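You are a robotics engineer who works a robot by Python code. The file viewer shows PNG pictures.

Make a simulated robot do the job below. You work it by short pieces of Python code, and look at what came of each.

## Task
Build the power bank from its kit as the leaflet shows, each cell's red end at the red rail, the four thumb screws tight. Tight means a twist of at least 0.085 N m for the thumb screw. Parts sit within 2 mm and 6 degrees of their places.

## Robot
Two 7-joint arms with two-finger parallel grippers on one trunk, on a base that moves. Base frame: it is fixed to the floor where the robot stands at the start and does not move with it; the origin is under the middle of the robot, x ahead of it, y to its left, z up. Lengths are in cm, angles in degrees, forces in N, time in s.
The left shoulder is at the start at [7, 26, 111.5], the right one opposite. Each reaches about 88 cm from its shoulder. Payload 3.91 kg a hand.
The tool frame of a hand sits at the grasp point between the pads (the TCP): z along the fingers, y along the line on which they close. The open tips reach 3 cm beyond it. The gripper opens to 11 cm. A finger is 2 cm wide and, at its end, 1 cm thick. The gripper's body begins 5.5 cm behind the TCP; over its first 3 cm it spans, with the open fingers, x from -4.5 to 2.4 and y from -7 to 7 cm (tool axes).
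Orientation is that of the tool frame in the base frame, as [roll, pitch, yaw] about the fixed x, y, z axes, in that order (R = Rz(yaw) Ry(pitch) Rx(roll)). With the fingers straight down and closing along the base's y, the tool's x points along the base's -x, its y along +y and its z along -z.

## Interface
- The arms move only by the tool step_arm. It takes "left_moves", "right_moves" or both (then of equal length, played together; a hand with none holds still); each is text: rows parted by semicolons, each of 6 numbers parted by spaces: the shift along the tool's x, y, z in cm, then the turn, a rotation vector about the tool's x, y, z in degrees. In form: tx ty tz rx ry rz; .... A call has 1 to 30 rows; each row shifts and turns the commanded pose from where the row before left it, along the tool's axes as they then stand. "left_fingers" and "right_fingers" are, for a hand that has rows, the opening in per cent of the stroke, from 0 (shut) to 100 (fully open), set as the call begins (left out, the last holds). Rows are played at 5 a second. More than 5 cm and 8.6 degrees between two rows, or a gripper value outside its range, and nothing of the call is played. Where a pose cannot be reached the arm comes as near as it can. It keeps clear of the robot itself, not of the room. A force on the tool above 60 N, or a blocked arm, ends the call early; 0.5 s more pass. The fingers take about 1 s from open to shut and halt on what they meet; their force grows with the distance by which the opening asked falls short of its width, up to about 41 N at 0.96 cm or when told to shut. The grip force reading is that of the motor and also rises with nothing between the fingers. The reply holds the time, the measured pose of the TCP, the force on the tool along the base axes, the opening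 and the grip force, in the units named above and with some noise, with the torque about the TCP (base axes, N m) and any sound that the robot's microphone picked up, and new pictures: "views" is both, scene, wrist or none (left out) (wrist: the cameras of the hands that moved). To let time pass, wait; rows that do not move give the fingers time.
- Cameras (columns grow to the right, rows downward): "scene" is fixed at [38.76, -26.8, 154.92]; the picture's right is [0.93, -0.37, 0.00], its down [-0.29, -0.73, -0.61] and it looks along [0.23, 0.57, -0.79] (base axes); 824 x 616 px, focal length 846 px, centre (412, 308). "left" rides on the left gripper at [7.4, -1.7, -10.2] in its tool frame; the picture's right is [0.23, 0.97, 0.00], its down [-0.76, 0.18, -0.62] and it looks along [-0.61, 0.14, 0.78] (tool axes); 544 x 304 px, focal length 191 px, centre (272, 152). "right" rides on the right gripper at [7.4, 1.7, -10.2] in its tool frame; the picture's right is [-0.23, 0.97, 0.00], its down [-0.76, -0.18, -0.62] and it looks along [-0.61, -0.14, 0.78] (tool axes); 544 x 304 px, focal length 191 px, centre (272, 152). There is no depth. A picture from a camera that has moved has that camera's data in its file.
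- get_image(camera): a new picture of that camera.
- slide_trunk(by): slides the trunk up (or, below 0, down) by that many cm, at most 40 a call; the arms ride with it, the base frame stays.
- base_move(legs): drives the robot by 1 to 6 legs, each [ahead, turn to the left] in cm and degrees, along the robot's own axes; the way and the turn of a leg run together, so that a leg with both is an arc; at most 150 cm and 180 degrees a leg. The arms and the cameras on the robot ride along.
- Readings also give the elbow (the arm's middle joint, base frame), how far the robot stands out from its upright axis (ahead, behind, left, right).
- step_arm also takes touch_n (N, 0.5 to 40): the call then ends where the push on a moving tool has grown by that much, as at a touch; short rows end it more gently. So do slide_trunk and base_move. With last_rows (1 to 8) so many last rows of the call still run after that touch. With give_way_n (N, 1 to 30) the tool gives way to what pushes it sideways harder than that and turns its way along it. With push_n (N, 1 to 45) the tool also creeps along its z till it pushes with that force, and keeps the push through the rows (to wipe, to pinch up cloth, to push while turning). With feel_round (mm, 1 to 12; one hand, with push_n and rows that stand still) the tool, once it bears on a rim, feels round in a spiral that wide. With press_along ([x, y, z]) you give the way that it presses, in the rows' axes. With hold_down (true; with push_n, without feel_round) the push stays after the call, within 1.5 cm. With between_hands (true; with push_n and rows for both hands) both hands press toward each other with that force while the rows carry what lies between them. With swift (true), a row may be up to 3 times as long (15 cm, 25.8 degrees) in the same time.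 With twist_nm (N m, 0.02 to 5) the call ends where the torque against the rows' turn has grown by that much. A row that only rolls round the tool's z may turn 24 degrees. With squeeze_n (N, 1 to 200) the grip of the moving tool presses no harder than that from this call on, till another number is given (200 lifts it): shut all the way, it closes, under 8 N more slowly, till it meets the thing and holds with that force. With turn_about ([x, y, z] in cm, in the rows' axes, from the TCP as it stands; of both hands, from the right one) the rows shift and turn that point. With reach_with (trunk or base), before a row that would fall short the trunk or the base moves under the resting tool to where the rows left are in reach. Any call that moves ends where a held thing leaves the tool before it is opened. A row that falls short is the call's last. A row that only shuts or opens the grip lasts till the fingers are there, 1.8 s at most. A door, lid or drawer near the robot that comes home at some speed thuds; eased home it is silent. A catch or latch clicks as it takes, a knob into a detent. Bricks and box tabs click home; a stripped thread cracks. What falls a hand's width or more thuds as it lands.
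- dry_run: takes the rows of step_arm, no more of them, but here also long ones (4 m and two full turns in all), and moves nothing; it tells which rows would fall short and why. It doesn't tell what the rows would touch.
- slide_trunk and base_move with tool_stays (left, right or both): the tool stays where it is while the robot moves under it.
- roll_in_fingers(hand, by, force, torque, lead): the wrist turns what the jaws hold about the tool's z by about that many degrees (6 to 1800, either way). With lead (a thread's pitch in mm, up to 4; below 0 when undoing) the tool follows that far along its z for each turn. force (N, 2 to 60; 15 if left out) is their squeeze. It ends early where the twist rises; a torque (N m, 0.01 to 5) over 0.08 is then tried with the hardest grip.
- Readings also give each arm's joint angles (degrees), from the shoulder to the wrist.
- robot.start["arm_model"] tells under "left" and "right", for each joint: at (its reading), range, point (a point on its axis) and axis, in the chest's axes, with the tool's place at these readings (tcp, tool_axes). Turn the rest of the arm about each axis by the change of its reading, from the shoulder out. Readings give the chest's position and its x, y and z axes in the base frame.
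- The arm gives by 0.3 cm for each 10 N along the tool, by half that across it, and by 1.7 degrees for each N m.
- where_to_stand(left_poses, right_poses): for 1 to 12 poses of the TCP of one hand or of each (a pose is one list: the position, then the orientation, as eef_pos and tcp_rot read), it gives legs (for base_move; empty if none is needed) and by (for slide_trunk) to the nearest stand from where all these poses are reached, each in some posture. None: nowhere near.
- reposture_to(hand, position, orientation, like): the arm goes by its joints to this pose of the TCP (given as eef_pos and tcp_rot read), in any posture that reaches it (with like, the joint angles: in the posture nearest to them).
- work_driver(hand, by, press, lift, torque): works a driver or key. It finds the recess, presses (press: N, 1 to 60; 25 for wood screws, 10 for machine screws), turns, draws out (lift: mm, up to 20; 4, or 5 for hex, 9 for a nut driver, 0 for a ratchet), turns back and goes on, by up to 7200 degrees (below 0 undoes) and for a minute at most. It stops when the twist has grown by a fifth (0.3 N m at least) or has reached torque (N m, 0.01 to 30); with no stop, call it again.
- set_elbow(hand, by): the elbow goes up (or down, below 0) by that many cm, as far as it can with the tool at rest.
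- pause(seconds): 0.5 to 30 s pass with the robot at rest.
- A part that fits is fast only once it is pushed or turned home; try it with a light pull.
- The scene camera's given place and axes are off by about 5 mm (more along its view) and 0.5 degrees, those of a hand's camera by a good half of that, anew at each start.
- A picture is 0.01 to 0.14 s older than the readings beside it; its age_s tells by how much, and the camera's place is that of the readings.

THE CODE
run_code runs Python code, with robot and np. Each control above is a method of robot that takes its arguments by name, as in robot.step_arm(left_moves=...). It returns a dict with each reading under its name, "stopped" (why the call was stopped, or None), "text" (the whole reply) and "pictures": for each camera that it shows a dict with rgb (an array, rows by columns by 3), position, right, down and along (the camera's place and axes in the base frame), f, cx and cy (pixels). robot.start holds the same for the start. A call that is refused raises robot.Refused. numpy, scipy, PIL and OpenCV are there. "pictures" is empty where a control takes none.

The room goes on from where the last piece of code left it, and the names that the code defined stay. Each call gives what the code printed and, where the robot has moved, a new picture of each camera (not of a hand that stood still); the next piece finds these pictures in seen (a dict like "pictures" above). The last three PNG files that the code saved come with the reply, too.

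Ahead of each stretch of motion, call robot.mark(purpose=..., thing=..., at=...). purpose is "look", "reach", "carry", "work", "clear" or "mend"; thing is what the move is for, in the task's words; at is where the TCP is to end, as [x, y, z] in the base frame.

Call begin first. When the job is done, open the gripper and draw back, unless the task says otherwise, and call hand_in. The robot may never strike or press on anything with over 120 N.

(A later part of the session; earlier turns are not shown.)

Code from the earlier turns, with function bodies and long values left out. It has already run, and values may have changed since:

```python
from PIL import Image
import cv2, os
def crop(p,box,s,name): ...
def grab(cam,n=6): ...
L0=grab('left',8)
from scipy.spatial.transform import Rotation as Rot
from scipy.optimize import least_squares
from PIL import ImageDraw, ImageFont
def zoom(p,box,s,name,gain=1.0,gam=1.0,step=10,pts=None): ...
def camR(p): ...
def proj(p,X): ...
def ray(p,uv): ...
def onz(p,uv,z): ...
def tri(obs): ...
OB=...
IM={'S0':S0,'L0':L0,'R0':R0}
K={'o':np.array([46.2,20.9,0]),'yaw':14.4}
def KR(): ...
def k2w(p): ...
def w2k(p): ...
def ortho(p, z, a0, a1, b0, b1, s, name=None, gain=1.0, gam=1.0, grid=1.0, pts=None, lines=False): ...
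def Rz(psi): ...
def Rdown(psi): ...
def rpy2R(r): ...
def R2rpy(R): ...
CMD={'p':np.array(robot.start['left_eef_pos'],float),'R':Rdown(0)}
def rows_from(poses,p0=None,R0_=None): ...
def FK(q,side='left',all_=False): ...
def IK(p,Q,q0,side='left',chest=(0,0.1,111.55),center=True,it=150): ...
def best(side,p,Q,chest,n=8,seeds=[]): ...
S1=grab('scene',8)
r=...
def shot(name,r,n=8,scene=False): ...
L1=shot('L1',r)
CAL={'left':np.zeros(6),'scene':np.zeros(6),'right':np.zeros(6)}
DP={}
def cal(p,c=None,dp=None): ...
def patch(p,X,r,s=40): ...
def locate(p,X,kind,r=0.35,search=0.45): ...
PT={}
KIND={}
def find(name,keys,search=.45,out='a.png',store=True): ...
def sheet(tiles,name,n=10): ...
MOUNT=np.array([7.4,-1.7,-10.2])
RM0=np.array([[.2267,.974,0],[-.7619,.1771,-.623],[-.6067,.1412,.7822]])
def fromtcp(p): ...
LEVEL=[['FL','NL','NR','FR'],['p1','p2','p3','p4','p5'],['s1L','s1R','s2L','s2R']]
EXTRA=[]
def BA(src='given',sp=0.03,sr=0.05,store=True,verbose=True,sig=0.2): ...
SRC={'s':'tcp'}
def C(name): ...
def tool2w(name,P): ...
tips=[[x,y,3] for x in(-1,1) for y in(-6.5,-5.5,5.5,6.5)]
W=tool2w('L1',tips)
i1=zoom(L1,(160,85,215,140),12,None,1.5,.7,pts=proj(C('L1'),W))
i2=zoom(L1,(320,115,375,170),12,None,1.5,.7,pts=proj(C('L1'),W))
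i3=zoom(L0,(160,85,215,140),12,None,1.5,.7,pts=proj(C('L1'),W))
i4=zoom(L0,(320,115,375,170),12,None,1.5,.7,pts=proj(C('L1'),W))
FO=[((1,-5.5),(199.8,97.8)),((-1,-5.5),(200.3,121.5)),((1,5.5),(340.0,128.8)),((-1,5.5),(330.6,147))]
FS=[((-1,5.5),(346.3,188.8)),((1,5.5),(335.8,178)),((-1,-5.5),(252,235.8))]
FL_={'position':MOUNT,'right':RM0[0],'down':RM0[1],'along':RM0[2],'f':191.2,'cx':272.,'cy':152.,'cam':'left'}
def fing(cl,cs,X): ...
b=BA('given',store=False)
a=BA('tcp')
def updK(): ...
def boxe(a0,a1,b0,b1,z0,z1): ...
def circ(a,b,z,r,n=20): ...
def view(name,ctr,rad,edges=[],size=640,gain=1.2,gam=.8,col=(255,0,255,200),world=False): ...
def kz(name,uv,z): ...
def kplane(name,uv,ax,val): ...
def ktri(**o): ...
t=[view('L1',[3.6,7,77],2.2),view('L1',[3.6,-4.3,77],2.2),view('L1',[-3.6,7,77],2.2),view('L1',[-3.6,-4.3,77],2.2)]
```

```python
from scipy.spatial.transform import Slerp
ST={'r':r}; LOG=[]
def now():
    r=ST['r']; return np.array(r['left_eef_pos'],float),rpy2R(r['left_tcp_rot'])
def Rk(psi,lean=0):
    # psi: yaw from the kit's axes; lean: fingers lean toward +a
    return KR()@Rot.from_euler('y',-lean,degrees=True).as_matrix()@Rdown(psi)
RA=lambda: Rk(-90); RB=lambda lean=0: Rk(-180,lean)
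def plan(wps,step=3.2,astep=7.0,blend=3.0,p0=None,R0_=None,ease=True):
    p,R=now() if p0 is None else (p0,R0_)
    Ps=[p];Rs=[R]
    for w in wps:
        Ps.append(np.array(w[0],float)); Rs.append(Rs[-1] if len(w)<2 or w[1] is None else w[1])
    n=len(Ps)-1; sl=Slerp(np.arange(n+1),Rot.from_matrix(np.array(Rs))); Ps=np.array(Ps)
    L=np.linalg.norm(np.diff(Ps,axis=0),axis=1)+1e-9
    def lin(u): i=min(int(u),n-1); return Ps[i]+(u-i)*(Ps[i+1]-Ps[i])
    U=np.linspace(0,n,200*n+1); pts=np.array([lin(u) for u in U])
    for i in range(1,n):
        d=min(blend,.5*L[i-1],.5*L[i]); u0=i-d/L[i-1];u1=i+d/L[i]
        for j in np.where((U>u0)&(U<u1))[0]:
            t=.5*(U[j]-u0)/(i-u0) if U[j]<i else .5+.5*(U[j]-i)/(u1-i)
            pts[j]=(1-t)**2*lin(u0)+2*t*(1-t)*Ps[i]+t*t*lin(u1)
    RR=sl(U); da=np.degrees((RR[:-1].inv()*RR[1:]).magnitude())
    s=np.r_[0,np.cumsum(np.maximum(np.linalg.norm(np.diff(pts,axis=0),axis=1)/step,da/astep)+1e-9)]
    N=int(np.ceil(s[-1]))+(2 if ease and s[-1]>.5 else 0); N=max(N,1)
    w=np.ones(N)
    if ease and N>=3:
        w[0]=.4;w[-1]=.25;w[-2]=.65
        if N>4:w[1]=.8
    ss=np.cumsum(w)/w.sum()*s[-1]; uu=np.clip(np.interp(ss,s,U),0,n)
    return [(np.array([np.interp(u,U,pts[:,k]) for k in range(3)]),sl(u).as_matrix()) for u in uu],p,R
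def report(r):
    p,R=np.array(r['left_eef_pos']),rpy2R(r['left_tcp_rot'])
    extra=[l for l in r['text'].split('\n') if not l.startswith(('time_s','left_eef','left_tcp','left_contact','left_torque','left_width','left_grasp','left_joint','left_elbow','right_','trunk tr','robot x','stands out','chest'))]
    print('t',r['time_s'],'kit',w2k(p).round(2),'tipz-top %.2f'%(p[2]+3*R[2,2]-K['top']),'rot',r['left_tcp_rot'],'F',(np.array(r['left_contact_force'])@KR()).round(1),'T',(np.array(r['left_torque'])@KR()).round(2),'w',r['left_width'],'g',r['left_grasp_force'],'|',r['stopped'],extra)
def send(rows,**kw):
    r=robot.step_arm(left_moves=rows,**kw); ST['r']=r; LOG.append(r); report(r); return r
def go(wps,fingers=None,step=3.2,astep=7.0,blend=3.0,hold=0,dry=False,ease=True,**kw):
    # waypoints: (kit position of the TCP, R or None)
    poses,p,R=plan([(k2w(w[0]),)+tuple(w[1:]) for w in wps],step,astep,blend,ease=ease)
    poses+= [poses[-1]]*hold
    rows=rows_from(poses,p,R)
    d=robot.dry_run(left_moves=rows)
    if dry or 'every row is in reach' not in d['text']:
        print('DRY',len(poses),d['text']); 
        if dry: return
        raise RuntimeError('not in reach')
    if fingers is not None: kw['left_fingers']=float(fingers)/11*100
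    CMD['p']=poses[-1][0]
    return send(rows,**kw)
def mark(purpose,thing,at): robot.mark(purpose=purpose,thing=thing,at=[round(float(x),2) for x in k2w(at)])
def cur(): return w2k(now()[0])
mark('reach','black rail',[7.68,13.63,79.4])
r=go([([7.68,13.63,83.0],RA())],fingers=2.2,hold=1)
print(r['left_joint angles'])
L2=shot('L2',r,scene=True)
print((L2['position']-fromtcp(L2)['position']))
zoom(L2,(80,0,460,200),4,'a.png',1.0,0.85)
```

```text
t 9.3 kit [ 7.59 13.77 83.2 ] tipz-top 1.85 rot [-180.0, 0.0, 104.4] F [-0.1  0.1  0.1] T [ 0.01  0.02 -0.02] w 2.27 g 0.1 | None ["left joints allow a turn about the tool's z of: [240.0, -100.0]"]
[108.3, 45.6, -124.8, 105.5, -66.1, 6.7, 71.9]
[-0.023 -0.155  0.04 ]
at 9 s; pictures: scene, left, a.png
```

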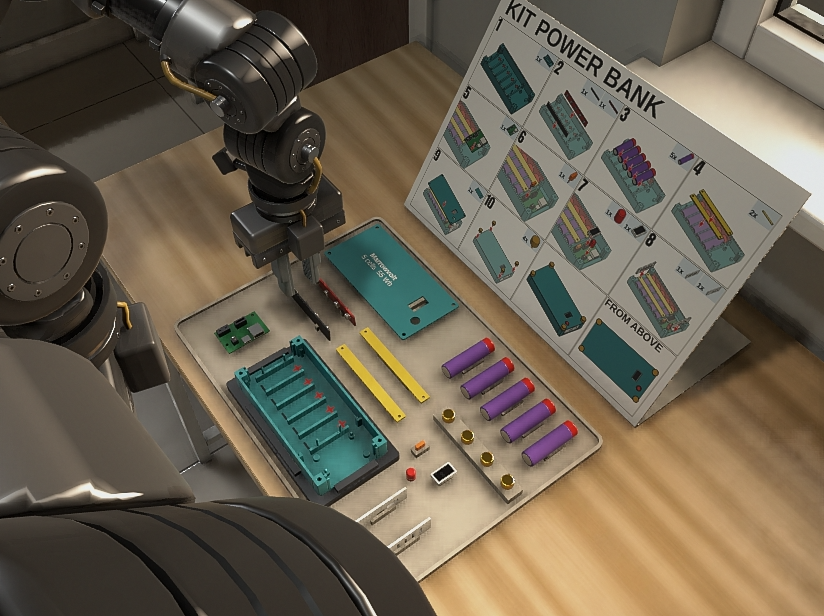

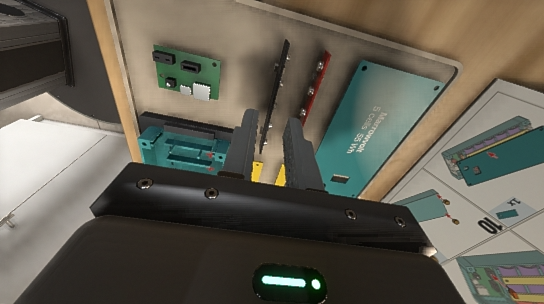

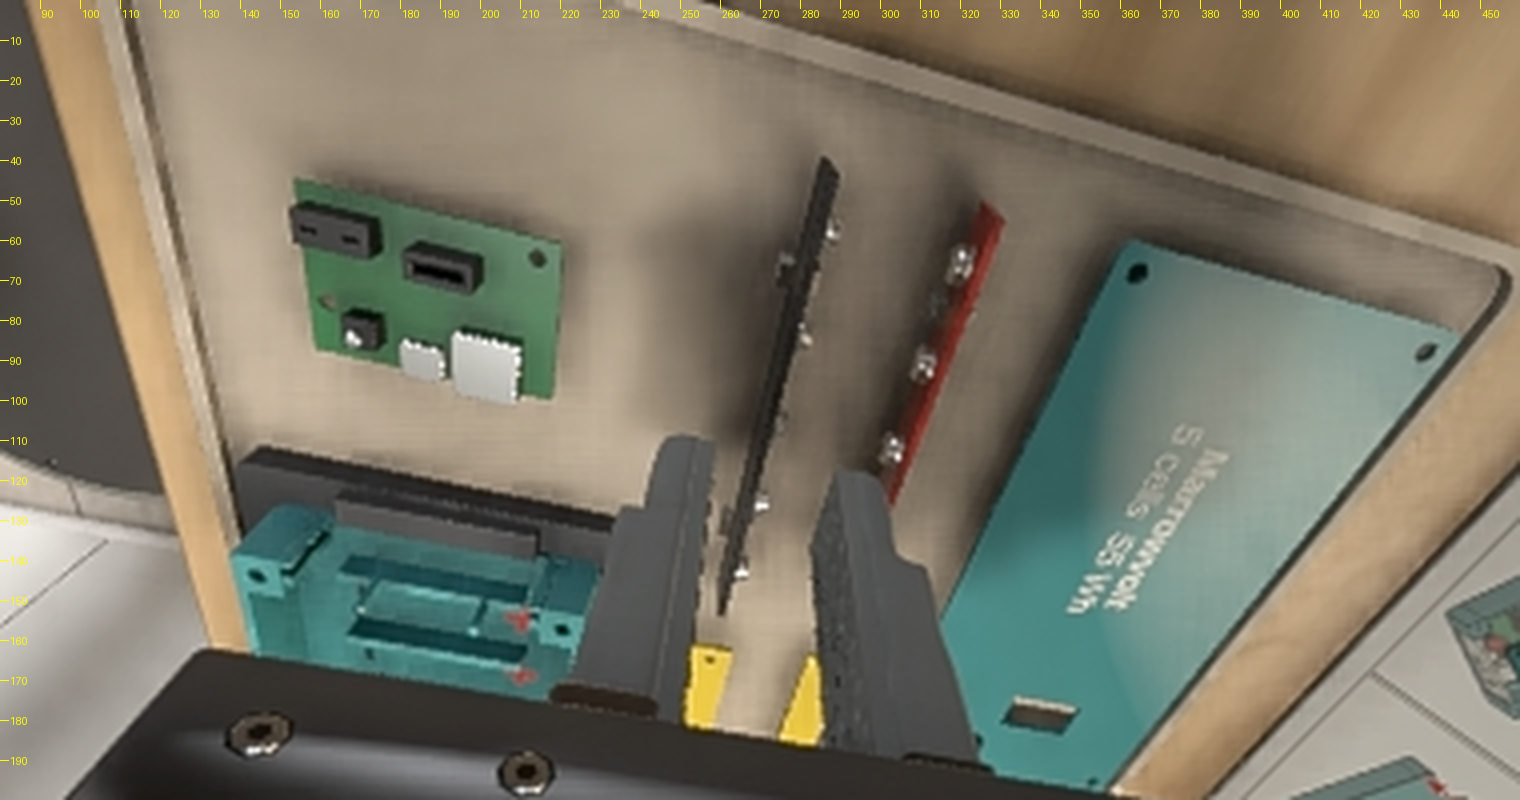

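```python
print(seen['left']['position'],L2['position'])
PT['bF']=k2w([1.9,16.1,75.76]);KIND['bF']=('dark',.3)
t=find('L2',['FL','NL','p2','s1L','lidNL','lidFL','bN','stem','bF'],.35)+find('L1',['bF'],.35)
sheet(t,'a.png')
b=BA('given',store=False);print(b['FL']);a=BA('tcp');print(a['FL'],fing(CAL['left'],CAL['scene'],None));updK()
for k in a: print(k,w2k(PT[k]))
E=boxe(7.58,7.78,8.05,19.2,75.15,76.85)+boxe(11.0,11.2,8.05,19.2,75.15,76.85)
sheet([view('L2',[9,18,76],2.6,E),view('L2',[8,9.5,76],2.6,E),view('S0',[9,18,76],3,E),view('S0',[9,9.5,76],3,E)],'b.png',2)
```

```text
[46.56 42.74 93.44] [46.56 42.74 93.44]
given cost 47.5 left [ 0.059 -0.045 -0.227 -0.323  0.036  0.246] +- [0.041 0.039 0.052 0.091 0.113 0.114] 
 scene [-0.023  0.035  0.29  -0.225  0.014 -0.481]
   S0 rms 0.16  [('stem', array([0.7, 0. ]))]
   L0 rms 0.16 [ 0.013 -0.028  0.007 -0.032 -0.03   0.045] []
   L1 rms 0.13 [-0.018  0.061  0.013  0.061  0.025 -0.012] []
   L2 rms 0.26 [ 0.004 -0.027 -0.014 -0.01  -0.012 -0.039] [('p2', array([-0.8, -0.4]))]
[47.663 29.399 78.645]
tcp cost 46.7 left [ 0.043 -0.065 -0.205 -0.274  0.018  0.247] +- [0.041 0.038 0.052 0.091 0.113 0.114] 
 scene [-0.005  0.121  0.255 -0.294  0.027 -0.499]
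   S0 rms 0.17  [('stem', array([0.8, 0. ]))]
   L0 rms 0.16 [ 0.017 -0.034 -0.011 -0.025 -0.021  0.018] []
   L1 rms 0.14 [-0.024  0.041  0.049  0.021  0.029 -0.004] []
   L2 rms 0.24 [ 0.005 -0.005 -0.037  0.018 -0.004 -0.024] [('p2', array([-0.7, -0.4]))]
[47.679 29.522 78.531] [ 1.444  0.922  0.548  0.153  0.565 -0.325 -0.345  0.639 -0.534 -0.209 -0.547  0.122  0.737  0.034]
K {'o': array([46.091, 21.005,  0.   ]), 'yaw': np.float64(14.295907104461266), 'top': np.float64(78.53272450317023)} 7.291339779781251 15.723485310722996
FL [ 3.642  7.861 78.531]
NL [-3.642  7.862 78.532]
NR [-3.649 -7.861 78.536]
FR [ 3.65  -7.863 78.532]
p1 [ 2.178  6.124 76.415]
p2 [ 2.194  3.878 76.415]
p3 [ 2.17   1.663 76.415]
p4 [ 2.179 -0.577 76.417]
p5 [ 2.162 -2.817 76.414]
s1L [ 7.767  5.576 76.135]
s1R [ 7.76  -5.558 76.136]
s2L [11.279  5.928 76.134]
lidNL [14.626 18.686 76.076]
bN [-2.469 13.962 76.03 ]
stem [-1.569 13.706 76.98 ]
s2R [11.279 -5.177 76.139]
lidFL [21.883 18.665 76.154]
lidNR [14.625  2.978 76.062]
lidBtn [16.836  3.798 76.112]
bF [ 2.024 15.952 75.964]
at 9 s; pictures: a.png, b.png
```

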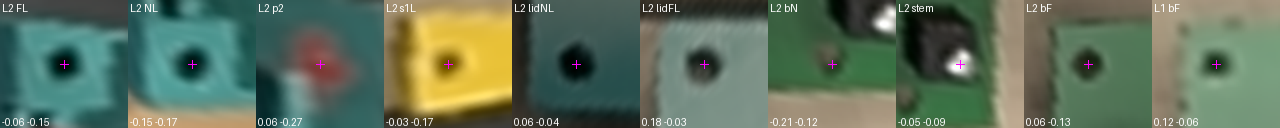

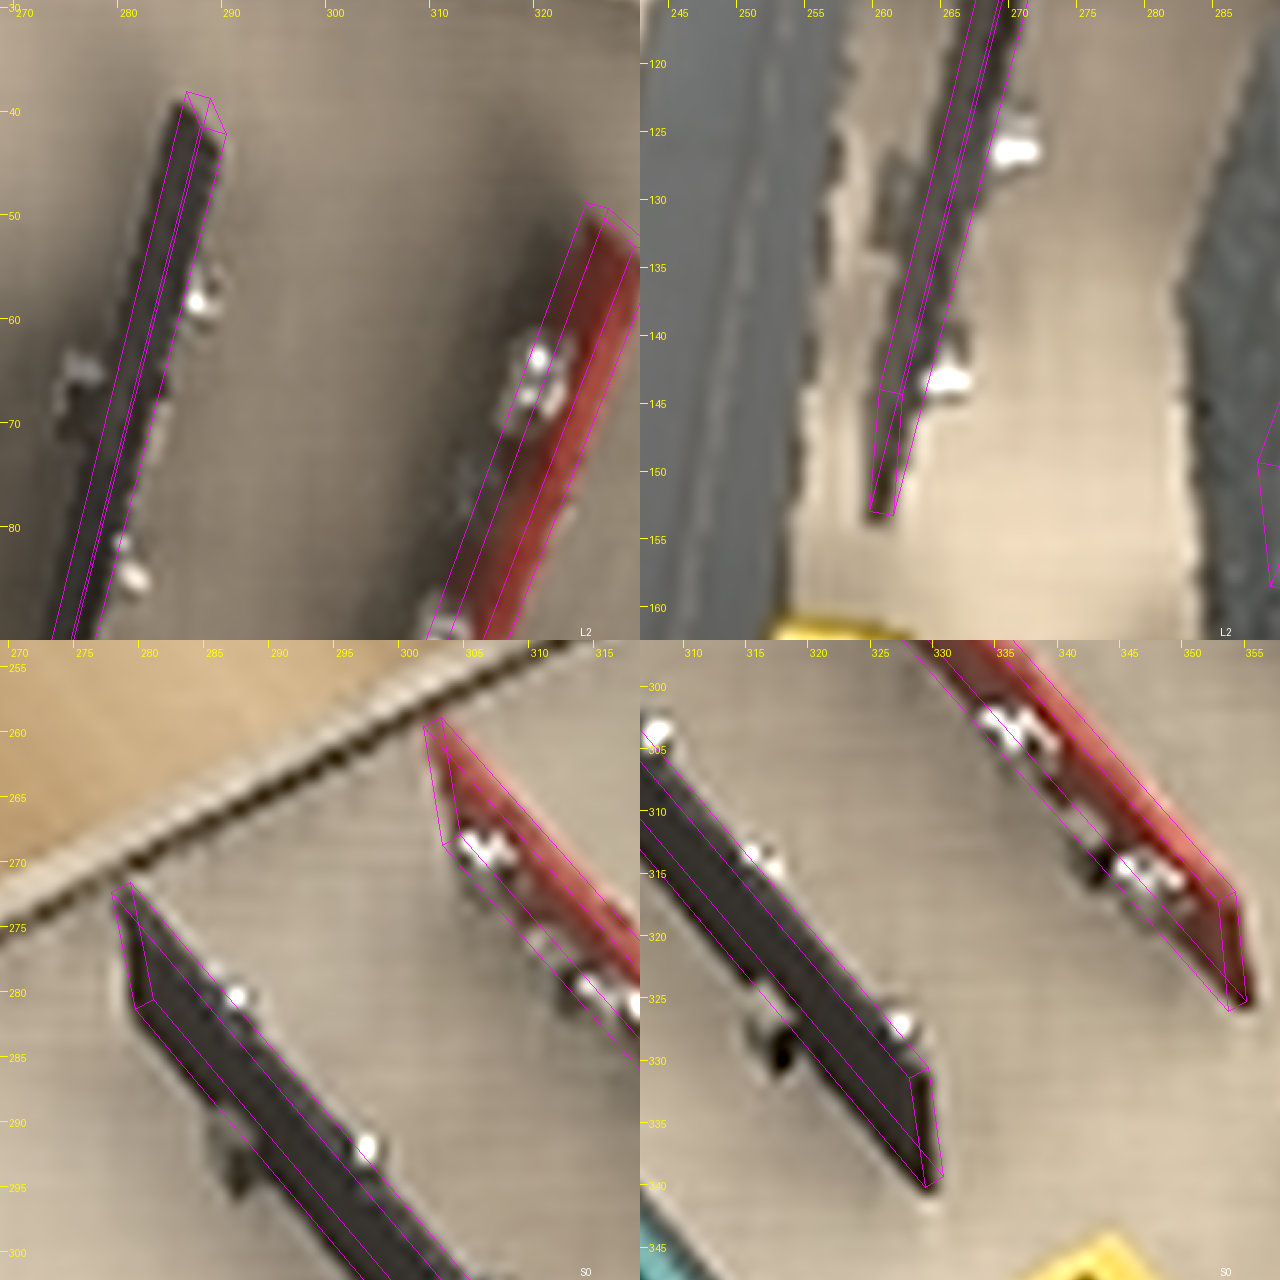

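```python
def fedges(name,w=None,zt=3.0):
    w=IM[name]['w'] if w is None else w
    E=boxe(-1,1,w/2,w/2+1,1.0,zt)+boxe(-1,1,-w/2-1,-w/2,1.0,zt)
    return [tuple(tool2w(name,e)) for e in E]
tip=lambda name: tool2w(name,[0,0,3])
sheet([view('SL2',tip('L2'),3.2,fedges('L2'),world=True,gain=1.5,gam=.7),view('SL2',tip('L2'),3.2,world=True,gain=1.5,gam=.7),view('L2',tip('L2'),3.2,fedges('L2'),world=True,gain=1.5,gam=.7),view('L2',tip('L2'),3.2,world=True,gain=1.5,gam=.7)],'a.png',2)
```

```text
at 9 s; pictures: a.png
```

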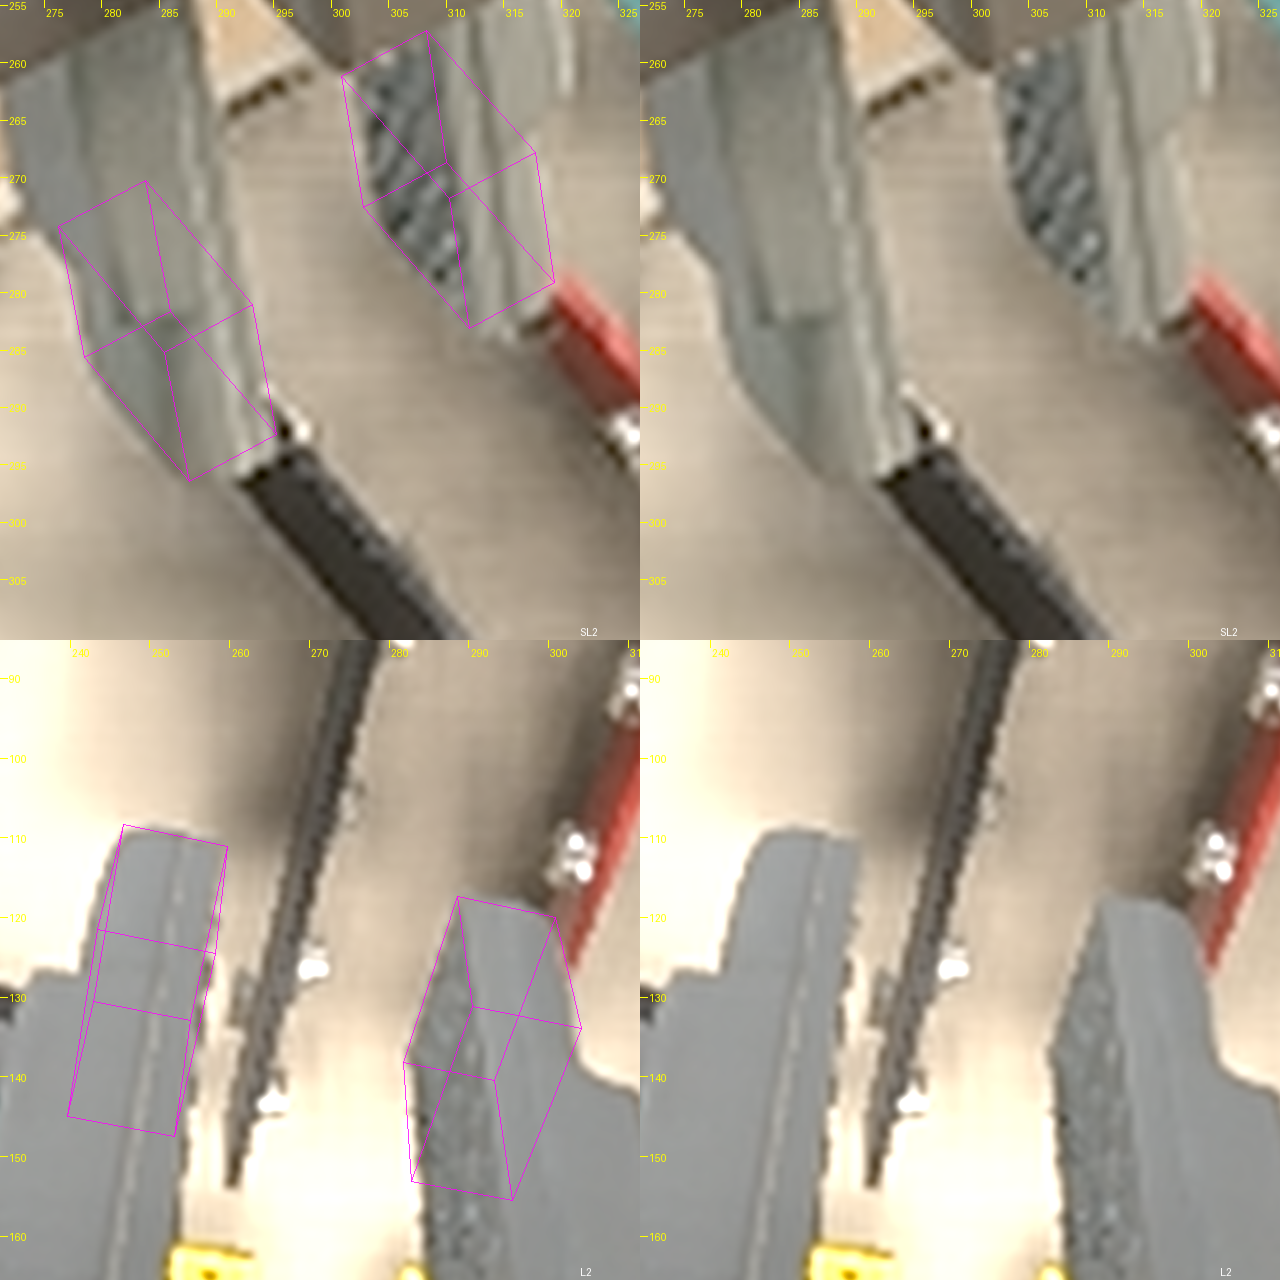

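```python
print('black L top',ktri(S0=(278.8,271.9),L2=(288.6,42.4)))
print('black R top',ktri(S0=(328.9,330.2),L2=(260.5,153.8)))
print('black L bot',ktri(S0=(279.5,281.6),L2=(285.6,39.0)))
print('red L top',ktri(S0=(302.6,258.9),L2=(330.0,54.0)))
print('red L bot',ktri(S0=(303.5,268.7),L2=(325.2,49.8)))
print('black R bot',kplane('S0',(329.5,340.7),0,7.6))
print('red R top/bot',kplane('S0',(353.7,316.0),1,8.02),kplane('S0',(355.2,325.9),1,8.02))
zf=76.415
print('block FR bottom',kz('S0',(358,426.8),zf),kz('S0',(362.2,424.8),zf),kz('S0',(355.6,423.3),zf))
c=kz('S0',(358,426.8),zf); print('top',kplane('S0',(357.6,420.6),1,c[1]))
print('wall foot',kz('S0',(370,431.5),zf),kz('S0',(352,413.8),zf),kz('S0',(314,367),zf))
print('block FL bottom',kz('S0',(302.3,357.6),zf),kz('S0',(304.3,356.2),zf),kz('S0',(298.5,357),zf))
print('block NR bottom',kz('S0',(303.8,462.2),zf))
ortho(C('S0'),zf,-5.2,5.2,-9.5,10.5,75,'a.png',1.3,.75,grid=1,lines=True)
ortho(C('S0'),K['top'],-5.2,5.2,-9.5,10.5,75,'b.png',1.3,.75,grid=1,lines=True)
```

```text
black L top (array([ 7.661, 19.156, 76.903]), np.float64(0.3))
black R top (array([ 7.682,  8.058, 76.984]), np.float64(0.1))
black L bot (array([ 7.51 , 19.126, 75.223]), np.float64(0.0))
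red L top (array([11.048, 19.15 , 76.967]), np.float64(0.4))
red L bot (array([11.003, 19.141, 75.22 ]), np.float64(0.2))
black R bot [ 7.6    8.086 74.987]
red R top/bot [11.105  8.02  77.039] [11.176  8.02  75.076]
block FR bottom [ 3.369 -4.133 76.415] [ 3.863 -4.199 76.415] [ 3.405 -3.628 76.415]
top [ 3.402 -4.133 77.659]
wall foot [ 4.063 -5.362 76.415] [ 3.755 -2.427 76.415] [ 3.752  5.138 76.415]
block FL bottom [ 3.384  7.009 76.415] [ 3.667  7.037 76.415] [ 3.085  7.335 76.415]
block NR bottom [-3.465 -4.245 76.415]
at 9 s; pictures: a.png, b.png
```

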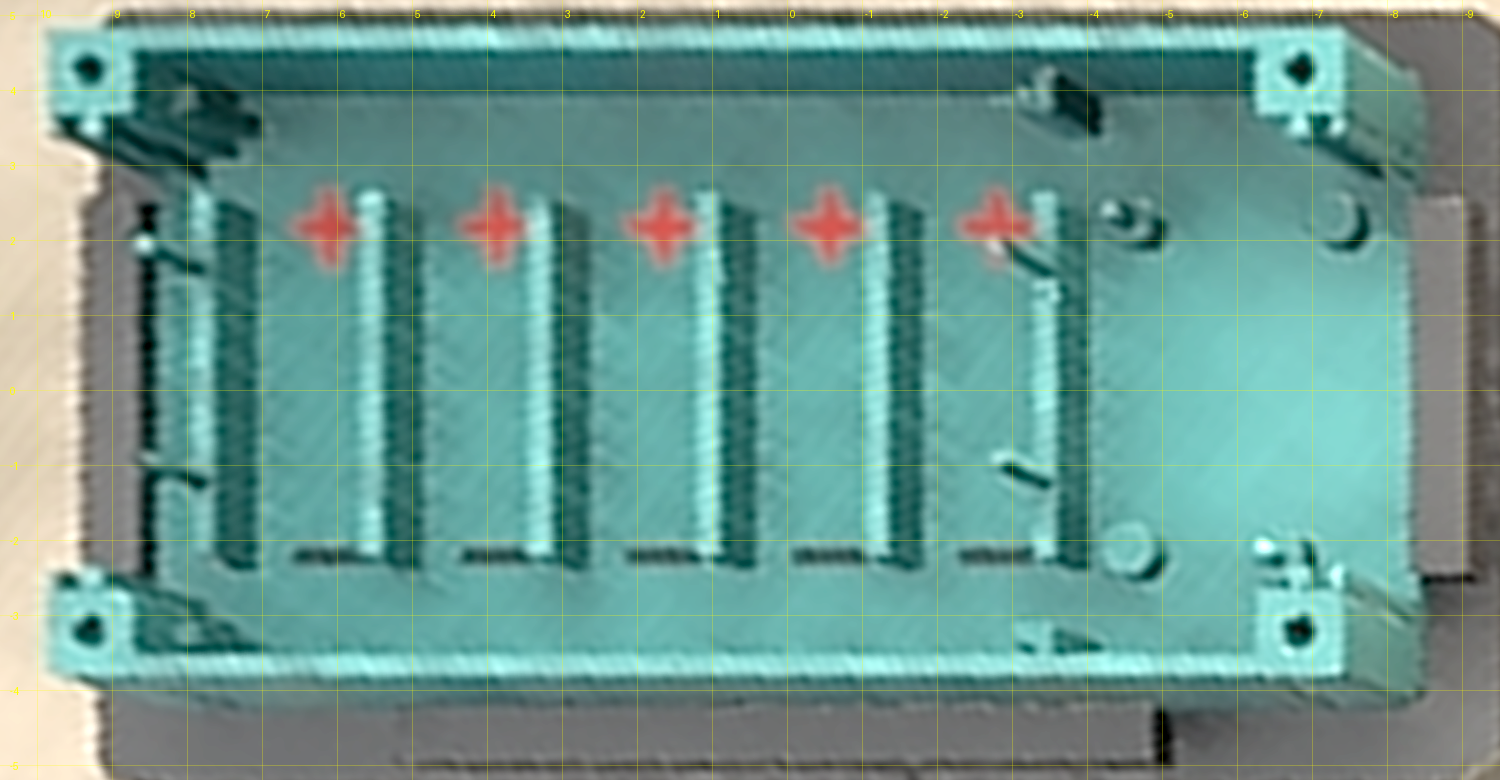

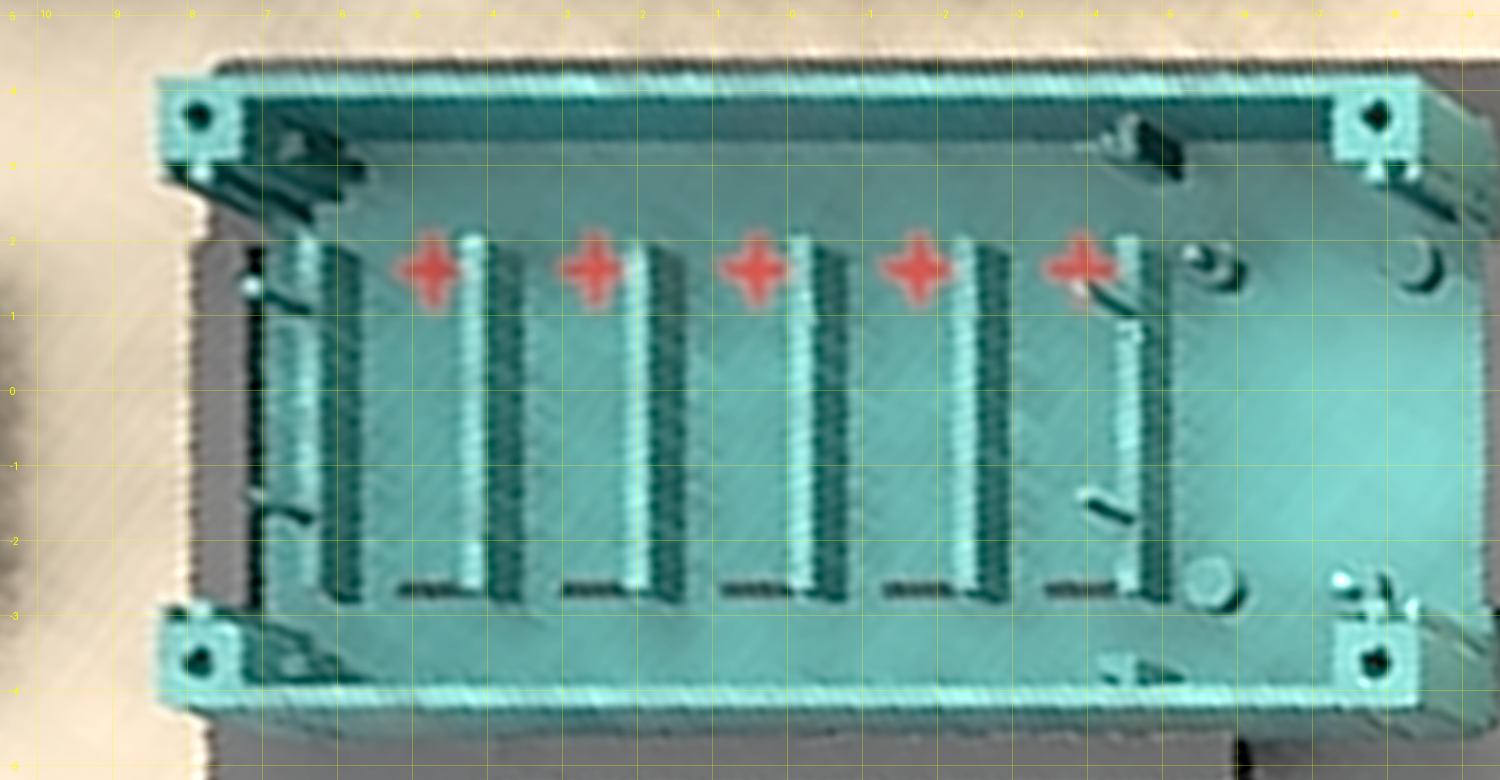

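```python
r=go([([7.64,13.61,79.55],RA())],fingers=1.2,step=1.5,hold=1)
L3=shot('L3',r,scene=True); print((L3['position']-fromtcp(L3)['position']))
E=[tuple(k2w(e)) for e in boxe(7.54,7.74,8.05,19.15,75.15,76.97)]
sheet([view('SL3',tip('L3'),2.5,fedges('L3')+E,world=True,gain=1.5,gam=.7),view('SL3',tip('L3'),2.5,world=True,gain=1.5,gam=.7),view('L3',tip('L3'),2.5,fedges('L3')+E,world=True,gain=1.5,gam=.7),view('L3',tip('L3'),2.5,world=True,gain=1.5,gam=.7)],'a.png',2)
```

```text
t 10.7 kit [ 7.8  13.62 79.42] tipz-top -2.11 rot [-180.0, 0.0, 104.4] F [-0.7  0.3  0.6] T [ 0.02 -0.    0.  ] w 1.27 g 0.1 | None ["left joints allow a turn about the tool's z of: [240.0, -100.0]"]
[-0.053 -0.255  0.07 ]
at 11 s; pictures: scene, left, a.png
```

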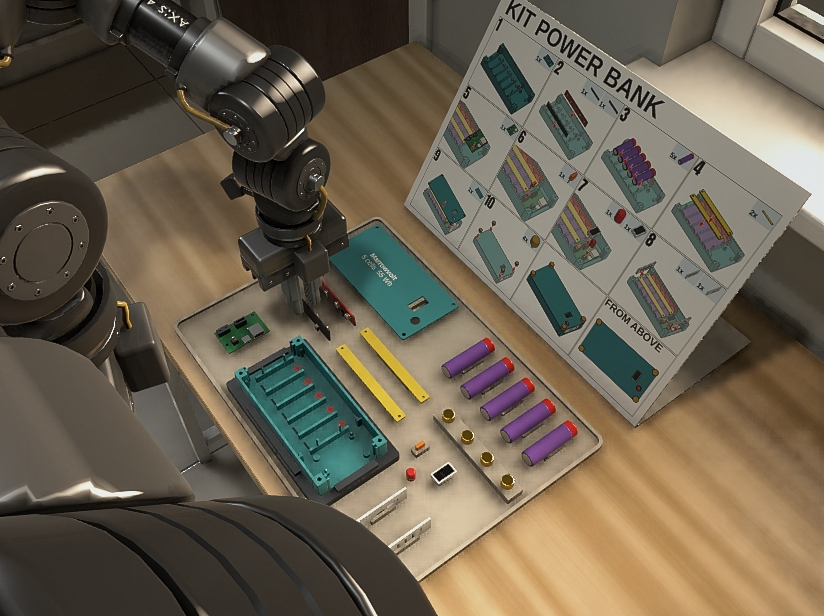

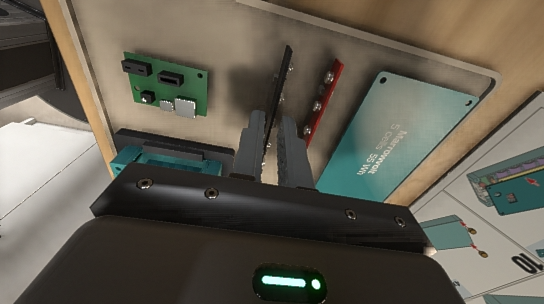

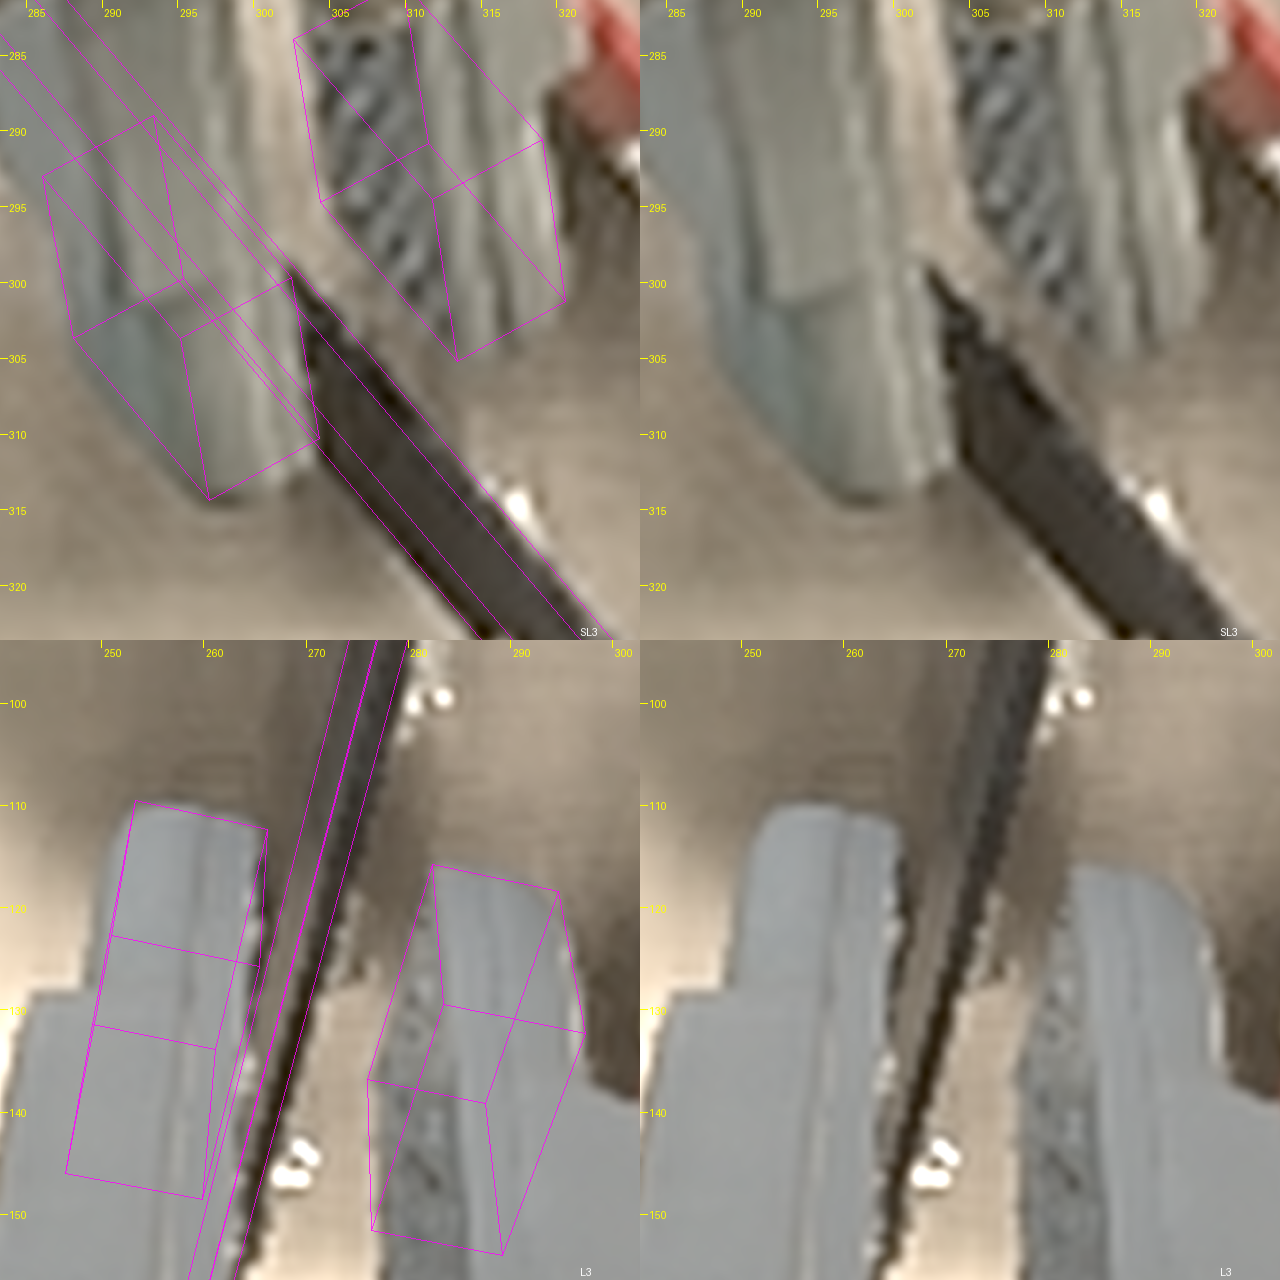

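```python
for x in LOG: print(x['chest position'],x['chest axes'],x['left_joint angles'],x['right_eef_pos'])
OB['p2'].pop('L2')
t=find('L3',['lidNL','lidFL','bN','stem','bF'],.3); sheet(t,'a.png')
for s in('given','tcp'):
    b=BA(s,sp=.1,sr=.05,store=False);print(b['FL'])
for n in('L0','L1','L2','L3'):
    p=IM[n];q=fromtcp(p); print(n,p['position']-q['position'],Rot.from_matrix(camR(p).T@camR(q)).as_rotvec(degrees=True))
for x in LOG:
    p,Q=FK(x['left_joint angles']); Cx=np.array(x['chest axes']).T; print(Cx@p+x['chest position']-x['left_eef_pos'])
```

```text
[-0.03, -0.02, 111.66] [[1.0, 0.0, 0.0], [0.0, 1.0, 0.0001], [0.0, -0.0001, 1.0]] [108.3, 45.6, -124.8, 105.5, -66.1, 6.7, 71.9] [31.56, 2.84, 111.12]
[-0.02, 0.01, 111.66] [[1.0, 0.0, -0.0001], [0.0, 1.0, -0.0002], [0.0001, 0.0002, 1.0]] [103.4, 44.8, -125.0, 103.2, -63.2, 3.6, 70.8] [31.57, 2.87, 111.11]
given cost 37.9 left [ 0.046 -0.084 -0.2   -0.169 -0.048  0.192] +- [0.045 0.041 0.058 0.108 0.132 0.127] 
 scene [-0.073  0.057  0.368 -0.258 -0.025 -0.426]
   S0 rms 0.20  [('stem', array([1.1, 0.1]))]
   L0 rms 0.15 [ 0.01  -0.13   0.021 -0.014  0.001  0.048] []
   L1 rms 0.14 [-0.052  0.151 -0.007  0.012  0.015 -0.01 ] []
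   L2 rms 0.06 [ 0.022 -0.001 -0.02  -0.002 -0.01  -0.009] []
   L3 rms 0.15 [-0.018  0.04   0.059  0.002 -0.005 -0.028] []
[47.706 29.422 78.621]
tcp cost 35.8 left [ 0.04  -0.091 -0.171 -0.162 -0.056  0.205] +- [0.045 0.041 0.058 0.108 0.132 0.127] 
 scene [-0.073  0.128  0.226 -0.306 -0.036 -0.438]
   S0 rms 0.20  [('stem', array([1.1, 0.1]))]
   L0 rms 0.14 [ 0.014 -0.124 -0.029 -0.005 -0.001  0.022] []
   L1 rms 0.14 [-0.056  0.126  0.061  0.011  0.017 -0.004] []
   L2 rms 0.05 [ 0.019  0.053 -0.067  0.003 -0.004 -0.001] []
   L3 rms 0.15 [-0.032 -0.029  0.042 -0.003 -0.001 -0.015] []
[47.726 29.546 78.461]
L0 [ 0.06 -0.2  -0.07] [0.021 0.003 0.005]
L1 [-0.021 -0.268  0.126] [0.105 0.032 0.092]
L2 [-0.023 -0.155  0.04 ] [0.062 0.062 0.119]
L3 [-0.053 -0.255  0.07 ] [-0.044  0.011  0.139]
[-0.004 -0.021 -0.011]
[-0.024 -0.115  0.16 ]
at 11 s; pictures: a.png
```

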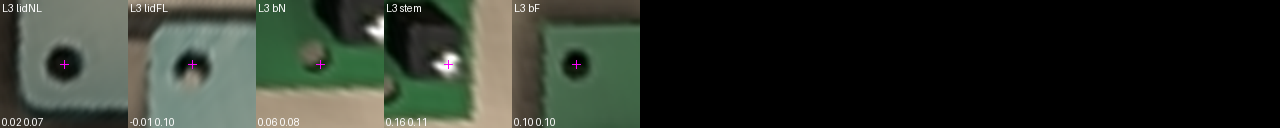

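```python
D0=np.array([0,-.22,.04])
def fromtcp(p):
    R=rpy2R(p['rot']); q=dict(p); M=RM0@R.T
    u,_,vt=np.linalg.svd(M+camR(p)); M=u@vt
    q.update(position=.5*(p['tcp']+R@MOUNT+p['position']-D0),right=M[0],down=M[1],along=M[2]); return q
RM0n=(lambda u:u[0]@u[2])(np.linalg.svd(RM0))
def vtcp(name):
    p=cal(fromtcp(IM[name]),np.zeros(6),DP.get(name)); R=camR(p).T@RM0n
    return p['position']-R@MOUNT,R
def tool2w(name,P):
    t,R=vtcp(name); return np.array(P,float)@R.T+t
FS2=[('L1',(-1,5.5),(346.3,188.8)),('L1',(1,5.5),(335.8,178)),('L1',(-1,-5.5),(252,235.8)),('L2',(-1,1.135),(312.3,284.3)),('L2',(-1,-1.135),(295,293.8)),('L3',(-1,.635),(313.5,306)),('L3',(-1,-.635),(304.3,311.8))]
FO+=[((1,1.135),(288.6,116.8)),((-1,1.135),(282.2,137)),((1,-1.135),(259,110.5)),((1,.635),(282.2,115.6)),((1,-.635),(265.5,112))]
def fing(cl,cs,X):
    p=cal(FL_,cl); s=cal(S1,cs)
    e=[(proj(p,[[a*.98,b,3.03] for (a,b),_ in FO])-[u for _,u in FO]).ravel()/.7]
    e.append((proj(s,[tool2w(n,[a*.98,b,3.03]) for n,(a,b),_ in FS2])-[u for _,_,u in FS2]).ravel()/1.0)
    return np.concatenate(e)
EXTRA[:]=[fing]
OB.pop('stem');OB['bN'].pop('L3');OB['lidFL'].pop('L3')
for i in range(2): a=BA('tcp',sp=.055,sr=.04,verbose=i)
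updK(); print(fing(CAL['left'],CAL['scene'],None))
print('black L top',ktri(S0=(278.8,271.9),L2=(288.6,42.4)))
print('black R top',ktri(S0=(328.9,330.2),L2=(260.5,153.8)))
print('black L bot',ktri(S0=(279.5,281.6),L2=(285.6,39.0)))
print('vtcp',w2k(vtcp('L2')[0]),w2k(vtcp('L3')[0]))
```

```text
tcp cost 29.6 left [ 0.052 -0.061 -0.215 -0.231 -0.004  0.21 ] +- [0.035 0.032 0.05  0.093 0.113 0.118] 
 scene [-0.092  0.047  0.399 -0.312  0.007 -0.457]
   S0 rms 0.08  []
   L0 rms 0.15 [ 0.032 -0.066 -0.007 -0.013 -0.01   0.016] []
   L1 rms 0.12 [-0.048  0.101  0.024  0.022  0.018 -0.   ] []
   L2 rms 0.09 [ 0.02   0.01  -0.039  0.001 -0.012 -0.018] []
   L3 rms 0.04 [-0.023 -0.001  0.052 -0.002  0.002  0.001] []
K {'o': array([46.105, 21.108,  0.   ]), 'yaw': np.float64(14.287886239741246), 'top': np.float64(78.57570717171873)} 7.277390587248496 15.682987611315884
[ 1.328  0.501  0.458 -0.307  0.069 -0.915 -0.773  0.026 -0.527  0.283 -0.744  0.572  0.796  0.46  -0.255  0.087  0.686  0.293 -0.906 -0.134 -0.937  0.163
  0.223  0.131 -0.005 -0.4    0.431 -0.692 -0.153 -0.06  -0.09  -0.76 ]
black L top (array([ 7.637, 19.119, 76.974]), np.float64(0.1))
black R top (array([ 7.67 ,  8.05 , 77.042]), np.float64(0.0))
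black L bot (array([ 7.488, 19.089, 75.296]), np.float64(0.0))
vtcp [ 7.577 13.645 83.156] [ 7.717 13.517 79.49 ]
at 11 s; pictures: none, as the robot has not moved
```

```python
def now(): return ST['p'].copy(),ST['R'].copy()
def sync(name): ST['p']=vtcp(name)[0]
ST['R']=RA(); sync('L3')
def rd(r=None):
    r=ST['r'] if r is None else r
    return w2k(np.array(r['left_eef_pos']))
def report(r):
    p,R=np.array(r['left_eef_pos']),rpy2R(r['left_tcp_rot'])
    extra=[l for l in r['text'].split('\n') if not l.startswith(('time_s','left_eef','left_tcp','left_contact','left_torque','left_width','left_grasp','left_joint','left joints allow','left_elbow','right_','trunk tr','robot x','stands out','chest'))]
    dr=Rot.from_matrix(R@ST['R'].T).as_rotvec(degrees=True)@KR()
    print('t',r['time_s'],'kit',w2k(p).round(2),'aim',w2k(ST['p']).round(2),'drot',dr.round(1),'F',(np.array(r['left_contact_force'])@KR()).round(1),'T',(np.array(r['left_torque'])@KR()).round(2),'w',r['left_width'],'g',r['left_grasp_force'],'|',r['stopped'],extra)
def go(wps,fingers=None,step=3.2,astep=7.0,blend=3.0,hold=0,dry=False,ease=True,**kw):
    poses,p,R=plan([(k2w(w[0]),)+tuple(w[1:]) for w in wps],step,astep,blend,ease=ease)
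    poses+= [poses[-1]]*hold
    rows=rows_from(poses,p,R)
    d=robot.dry_run(left_moves=rows)
    if dry or 'every row is in reach' not in d['text']:
        print('DRY',len(poses),d['text'])
        if dry: return
        raise RuntimeError('not in reach')
    if fingers is not None: kw['left_fingers']=float(fingers)/11*100
    r=robot.step_arm(left_moves=rows,**kw); ST['r']=r; LOG.append(r)
    ST['p'],ST['R']=poses[-1][0].copy(),poses[-1][1].copy(); CMD['p']=ST['p']
    report(r)
    if r['stopped'] or 'push_n' in kw: ST['p']=np.array(r['left_eef_pos'],float)
    return r
def grip(w,n=1,**kw):
    r=robot.step_arm(left_moves='; '.join(['0 0 0 0 0 0']*n),left_fingers=float(w)/11*100,**kw); ST['r']=r; LOG.append(r); report(r); return r
def up(dz): return cur()+[0,0,dz]
r=go([([7.63,13.585,79.58],RA())])
r=grip(0)
L4=shot('L4',r,scene=True)
E=[tuple(k2w(e)) for e in boxe(7.53,7.73,8.05,19.12,75.25,77.0)]
sheet([view('SL4',tip('L4'),2.5,fedges('L4')+E,world=True,gain=1.5,gam=.7),view('L4',tool2w('L4',[2.5,0,3]),4,fedges('L4')+E,world=True,gain=1.5,gam=.7)],'a.png',2)
```

```text
t 11.3 kit [ 7.68 13.46 79.59] aim [ 7.63 13.59 79.58] drot [-0.1 -0.   0.1] F [-0.5 -0.7  0.3] T [-0.01 -0.01  0.02] w 1.27 g 0.1 | None []
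t 12.2 kit [ 7.62 13.62 79.76] aim [ 7.63 13.59 79.58] drot [-0.   0.1  0. ] F [0.1 0.9 4.6] T [-0.04  0.05 -0.01] w 0.09 g 40.6 | None ['left_mean force: [-0.81, 0.07, 1.51]']
at 12 s; pictures: scene, left, a.png
```

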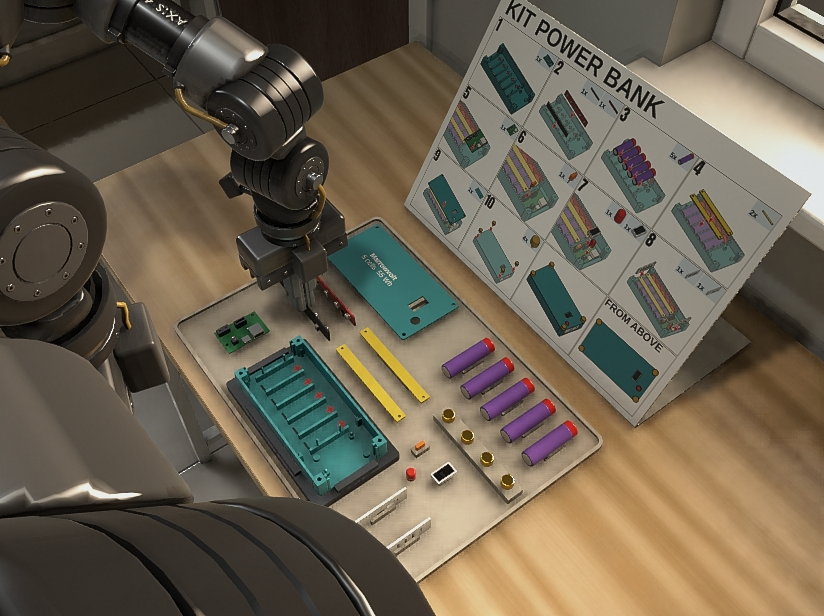

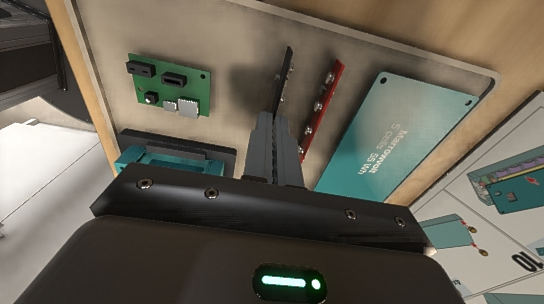

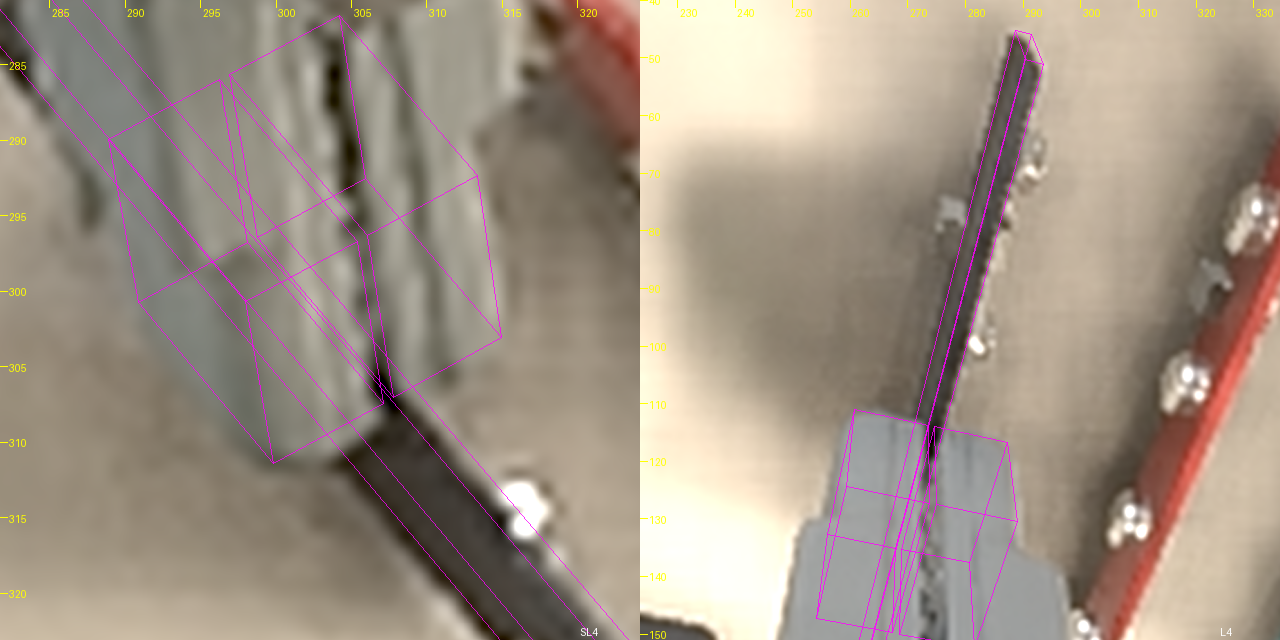

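```python
def pnp(name,keys,search=.3,out=None,sp=.055,sr=.04,sig=.2,verbose=True):
    DP.pop(name,None); base=fromtcp(IM[name])
    for it in range(2):
        t=find(name,keys,search if it==0 else .1); ks=[k for k in keys if name in OB.get(k,{})]
        X=np.array([PT[k] for k in ks]); uv=np.array([OB[k][name] for k in ks])
        def res(d):
            e=(proj(cal(base,None,d),X)-uv).ravel(); return np.r_[e/sig/np.sqrt(np.sqrt(1+(e/(2*sig))**2)),d/[sp,sp,sp,sr,sr,sr]]
        DP[name]=least_squares(res,np.zeros(6)).x
    e=proj(C(name),X)-uv
    if verbose: print(name,'dp',DP[name],'vtcp',w2k(vtcp(name)[0]),'aim',cur(),{k:tuple(x.round(1)) for k,x in zip(ks,e) if np.abs(x).max()>.35})
    if out: sheet(t,out)
    return t
pnp('L4',['lidNL','bF'])
mark('carry','black rail',[-3.8,1.66,81.6])
c=cur()
r=go([([c[0],c[1],84.8],None),([-3.6,1.56,84.8],None),([-3.6,1.56,83.5],None)],blend=2.5,step=2.6,hold=1)
L5=shot('L5',r,scene=True)
zoom(L5,(190,10,400,190),7,'a.png',1.2,0.8)
zoom(IM['SL5'],(215,330,355,500),8,'b.png',1.3,0.8)
```

```text
L4 dp [-0.028 -0.012 -0.053 -0.001  0.007  0.001] vtcp [ 7.573 13.583 79.679] aim [ 7.63  13.585 79.58 ] {}
t 14.7 kit [-3.56  1.49 83.4 ] aim [-3.6   1.56 83.5 ] drot [0.1 0.1 0. ] F [-0.4 -0.3  0.9] T [0.   0.   0.04] w 0.08 g 41.2 | None []
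at 15 s; pictures: scene, left, a.png, b.png
```

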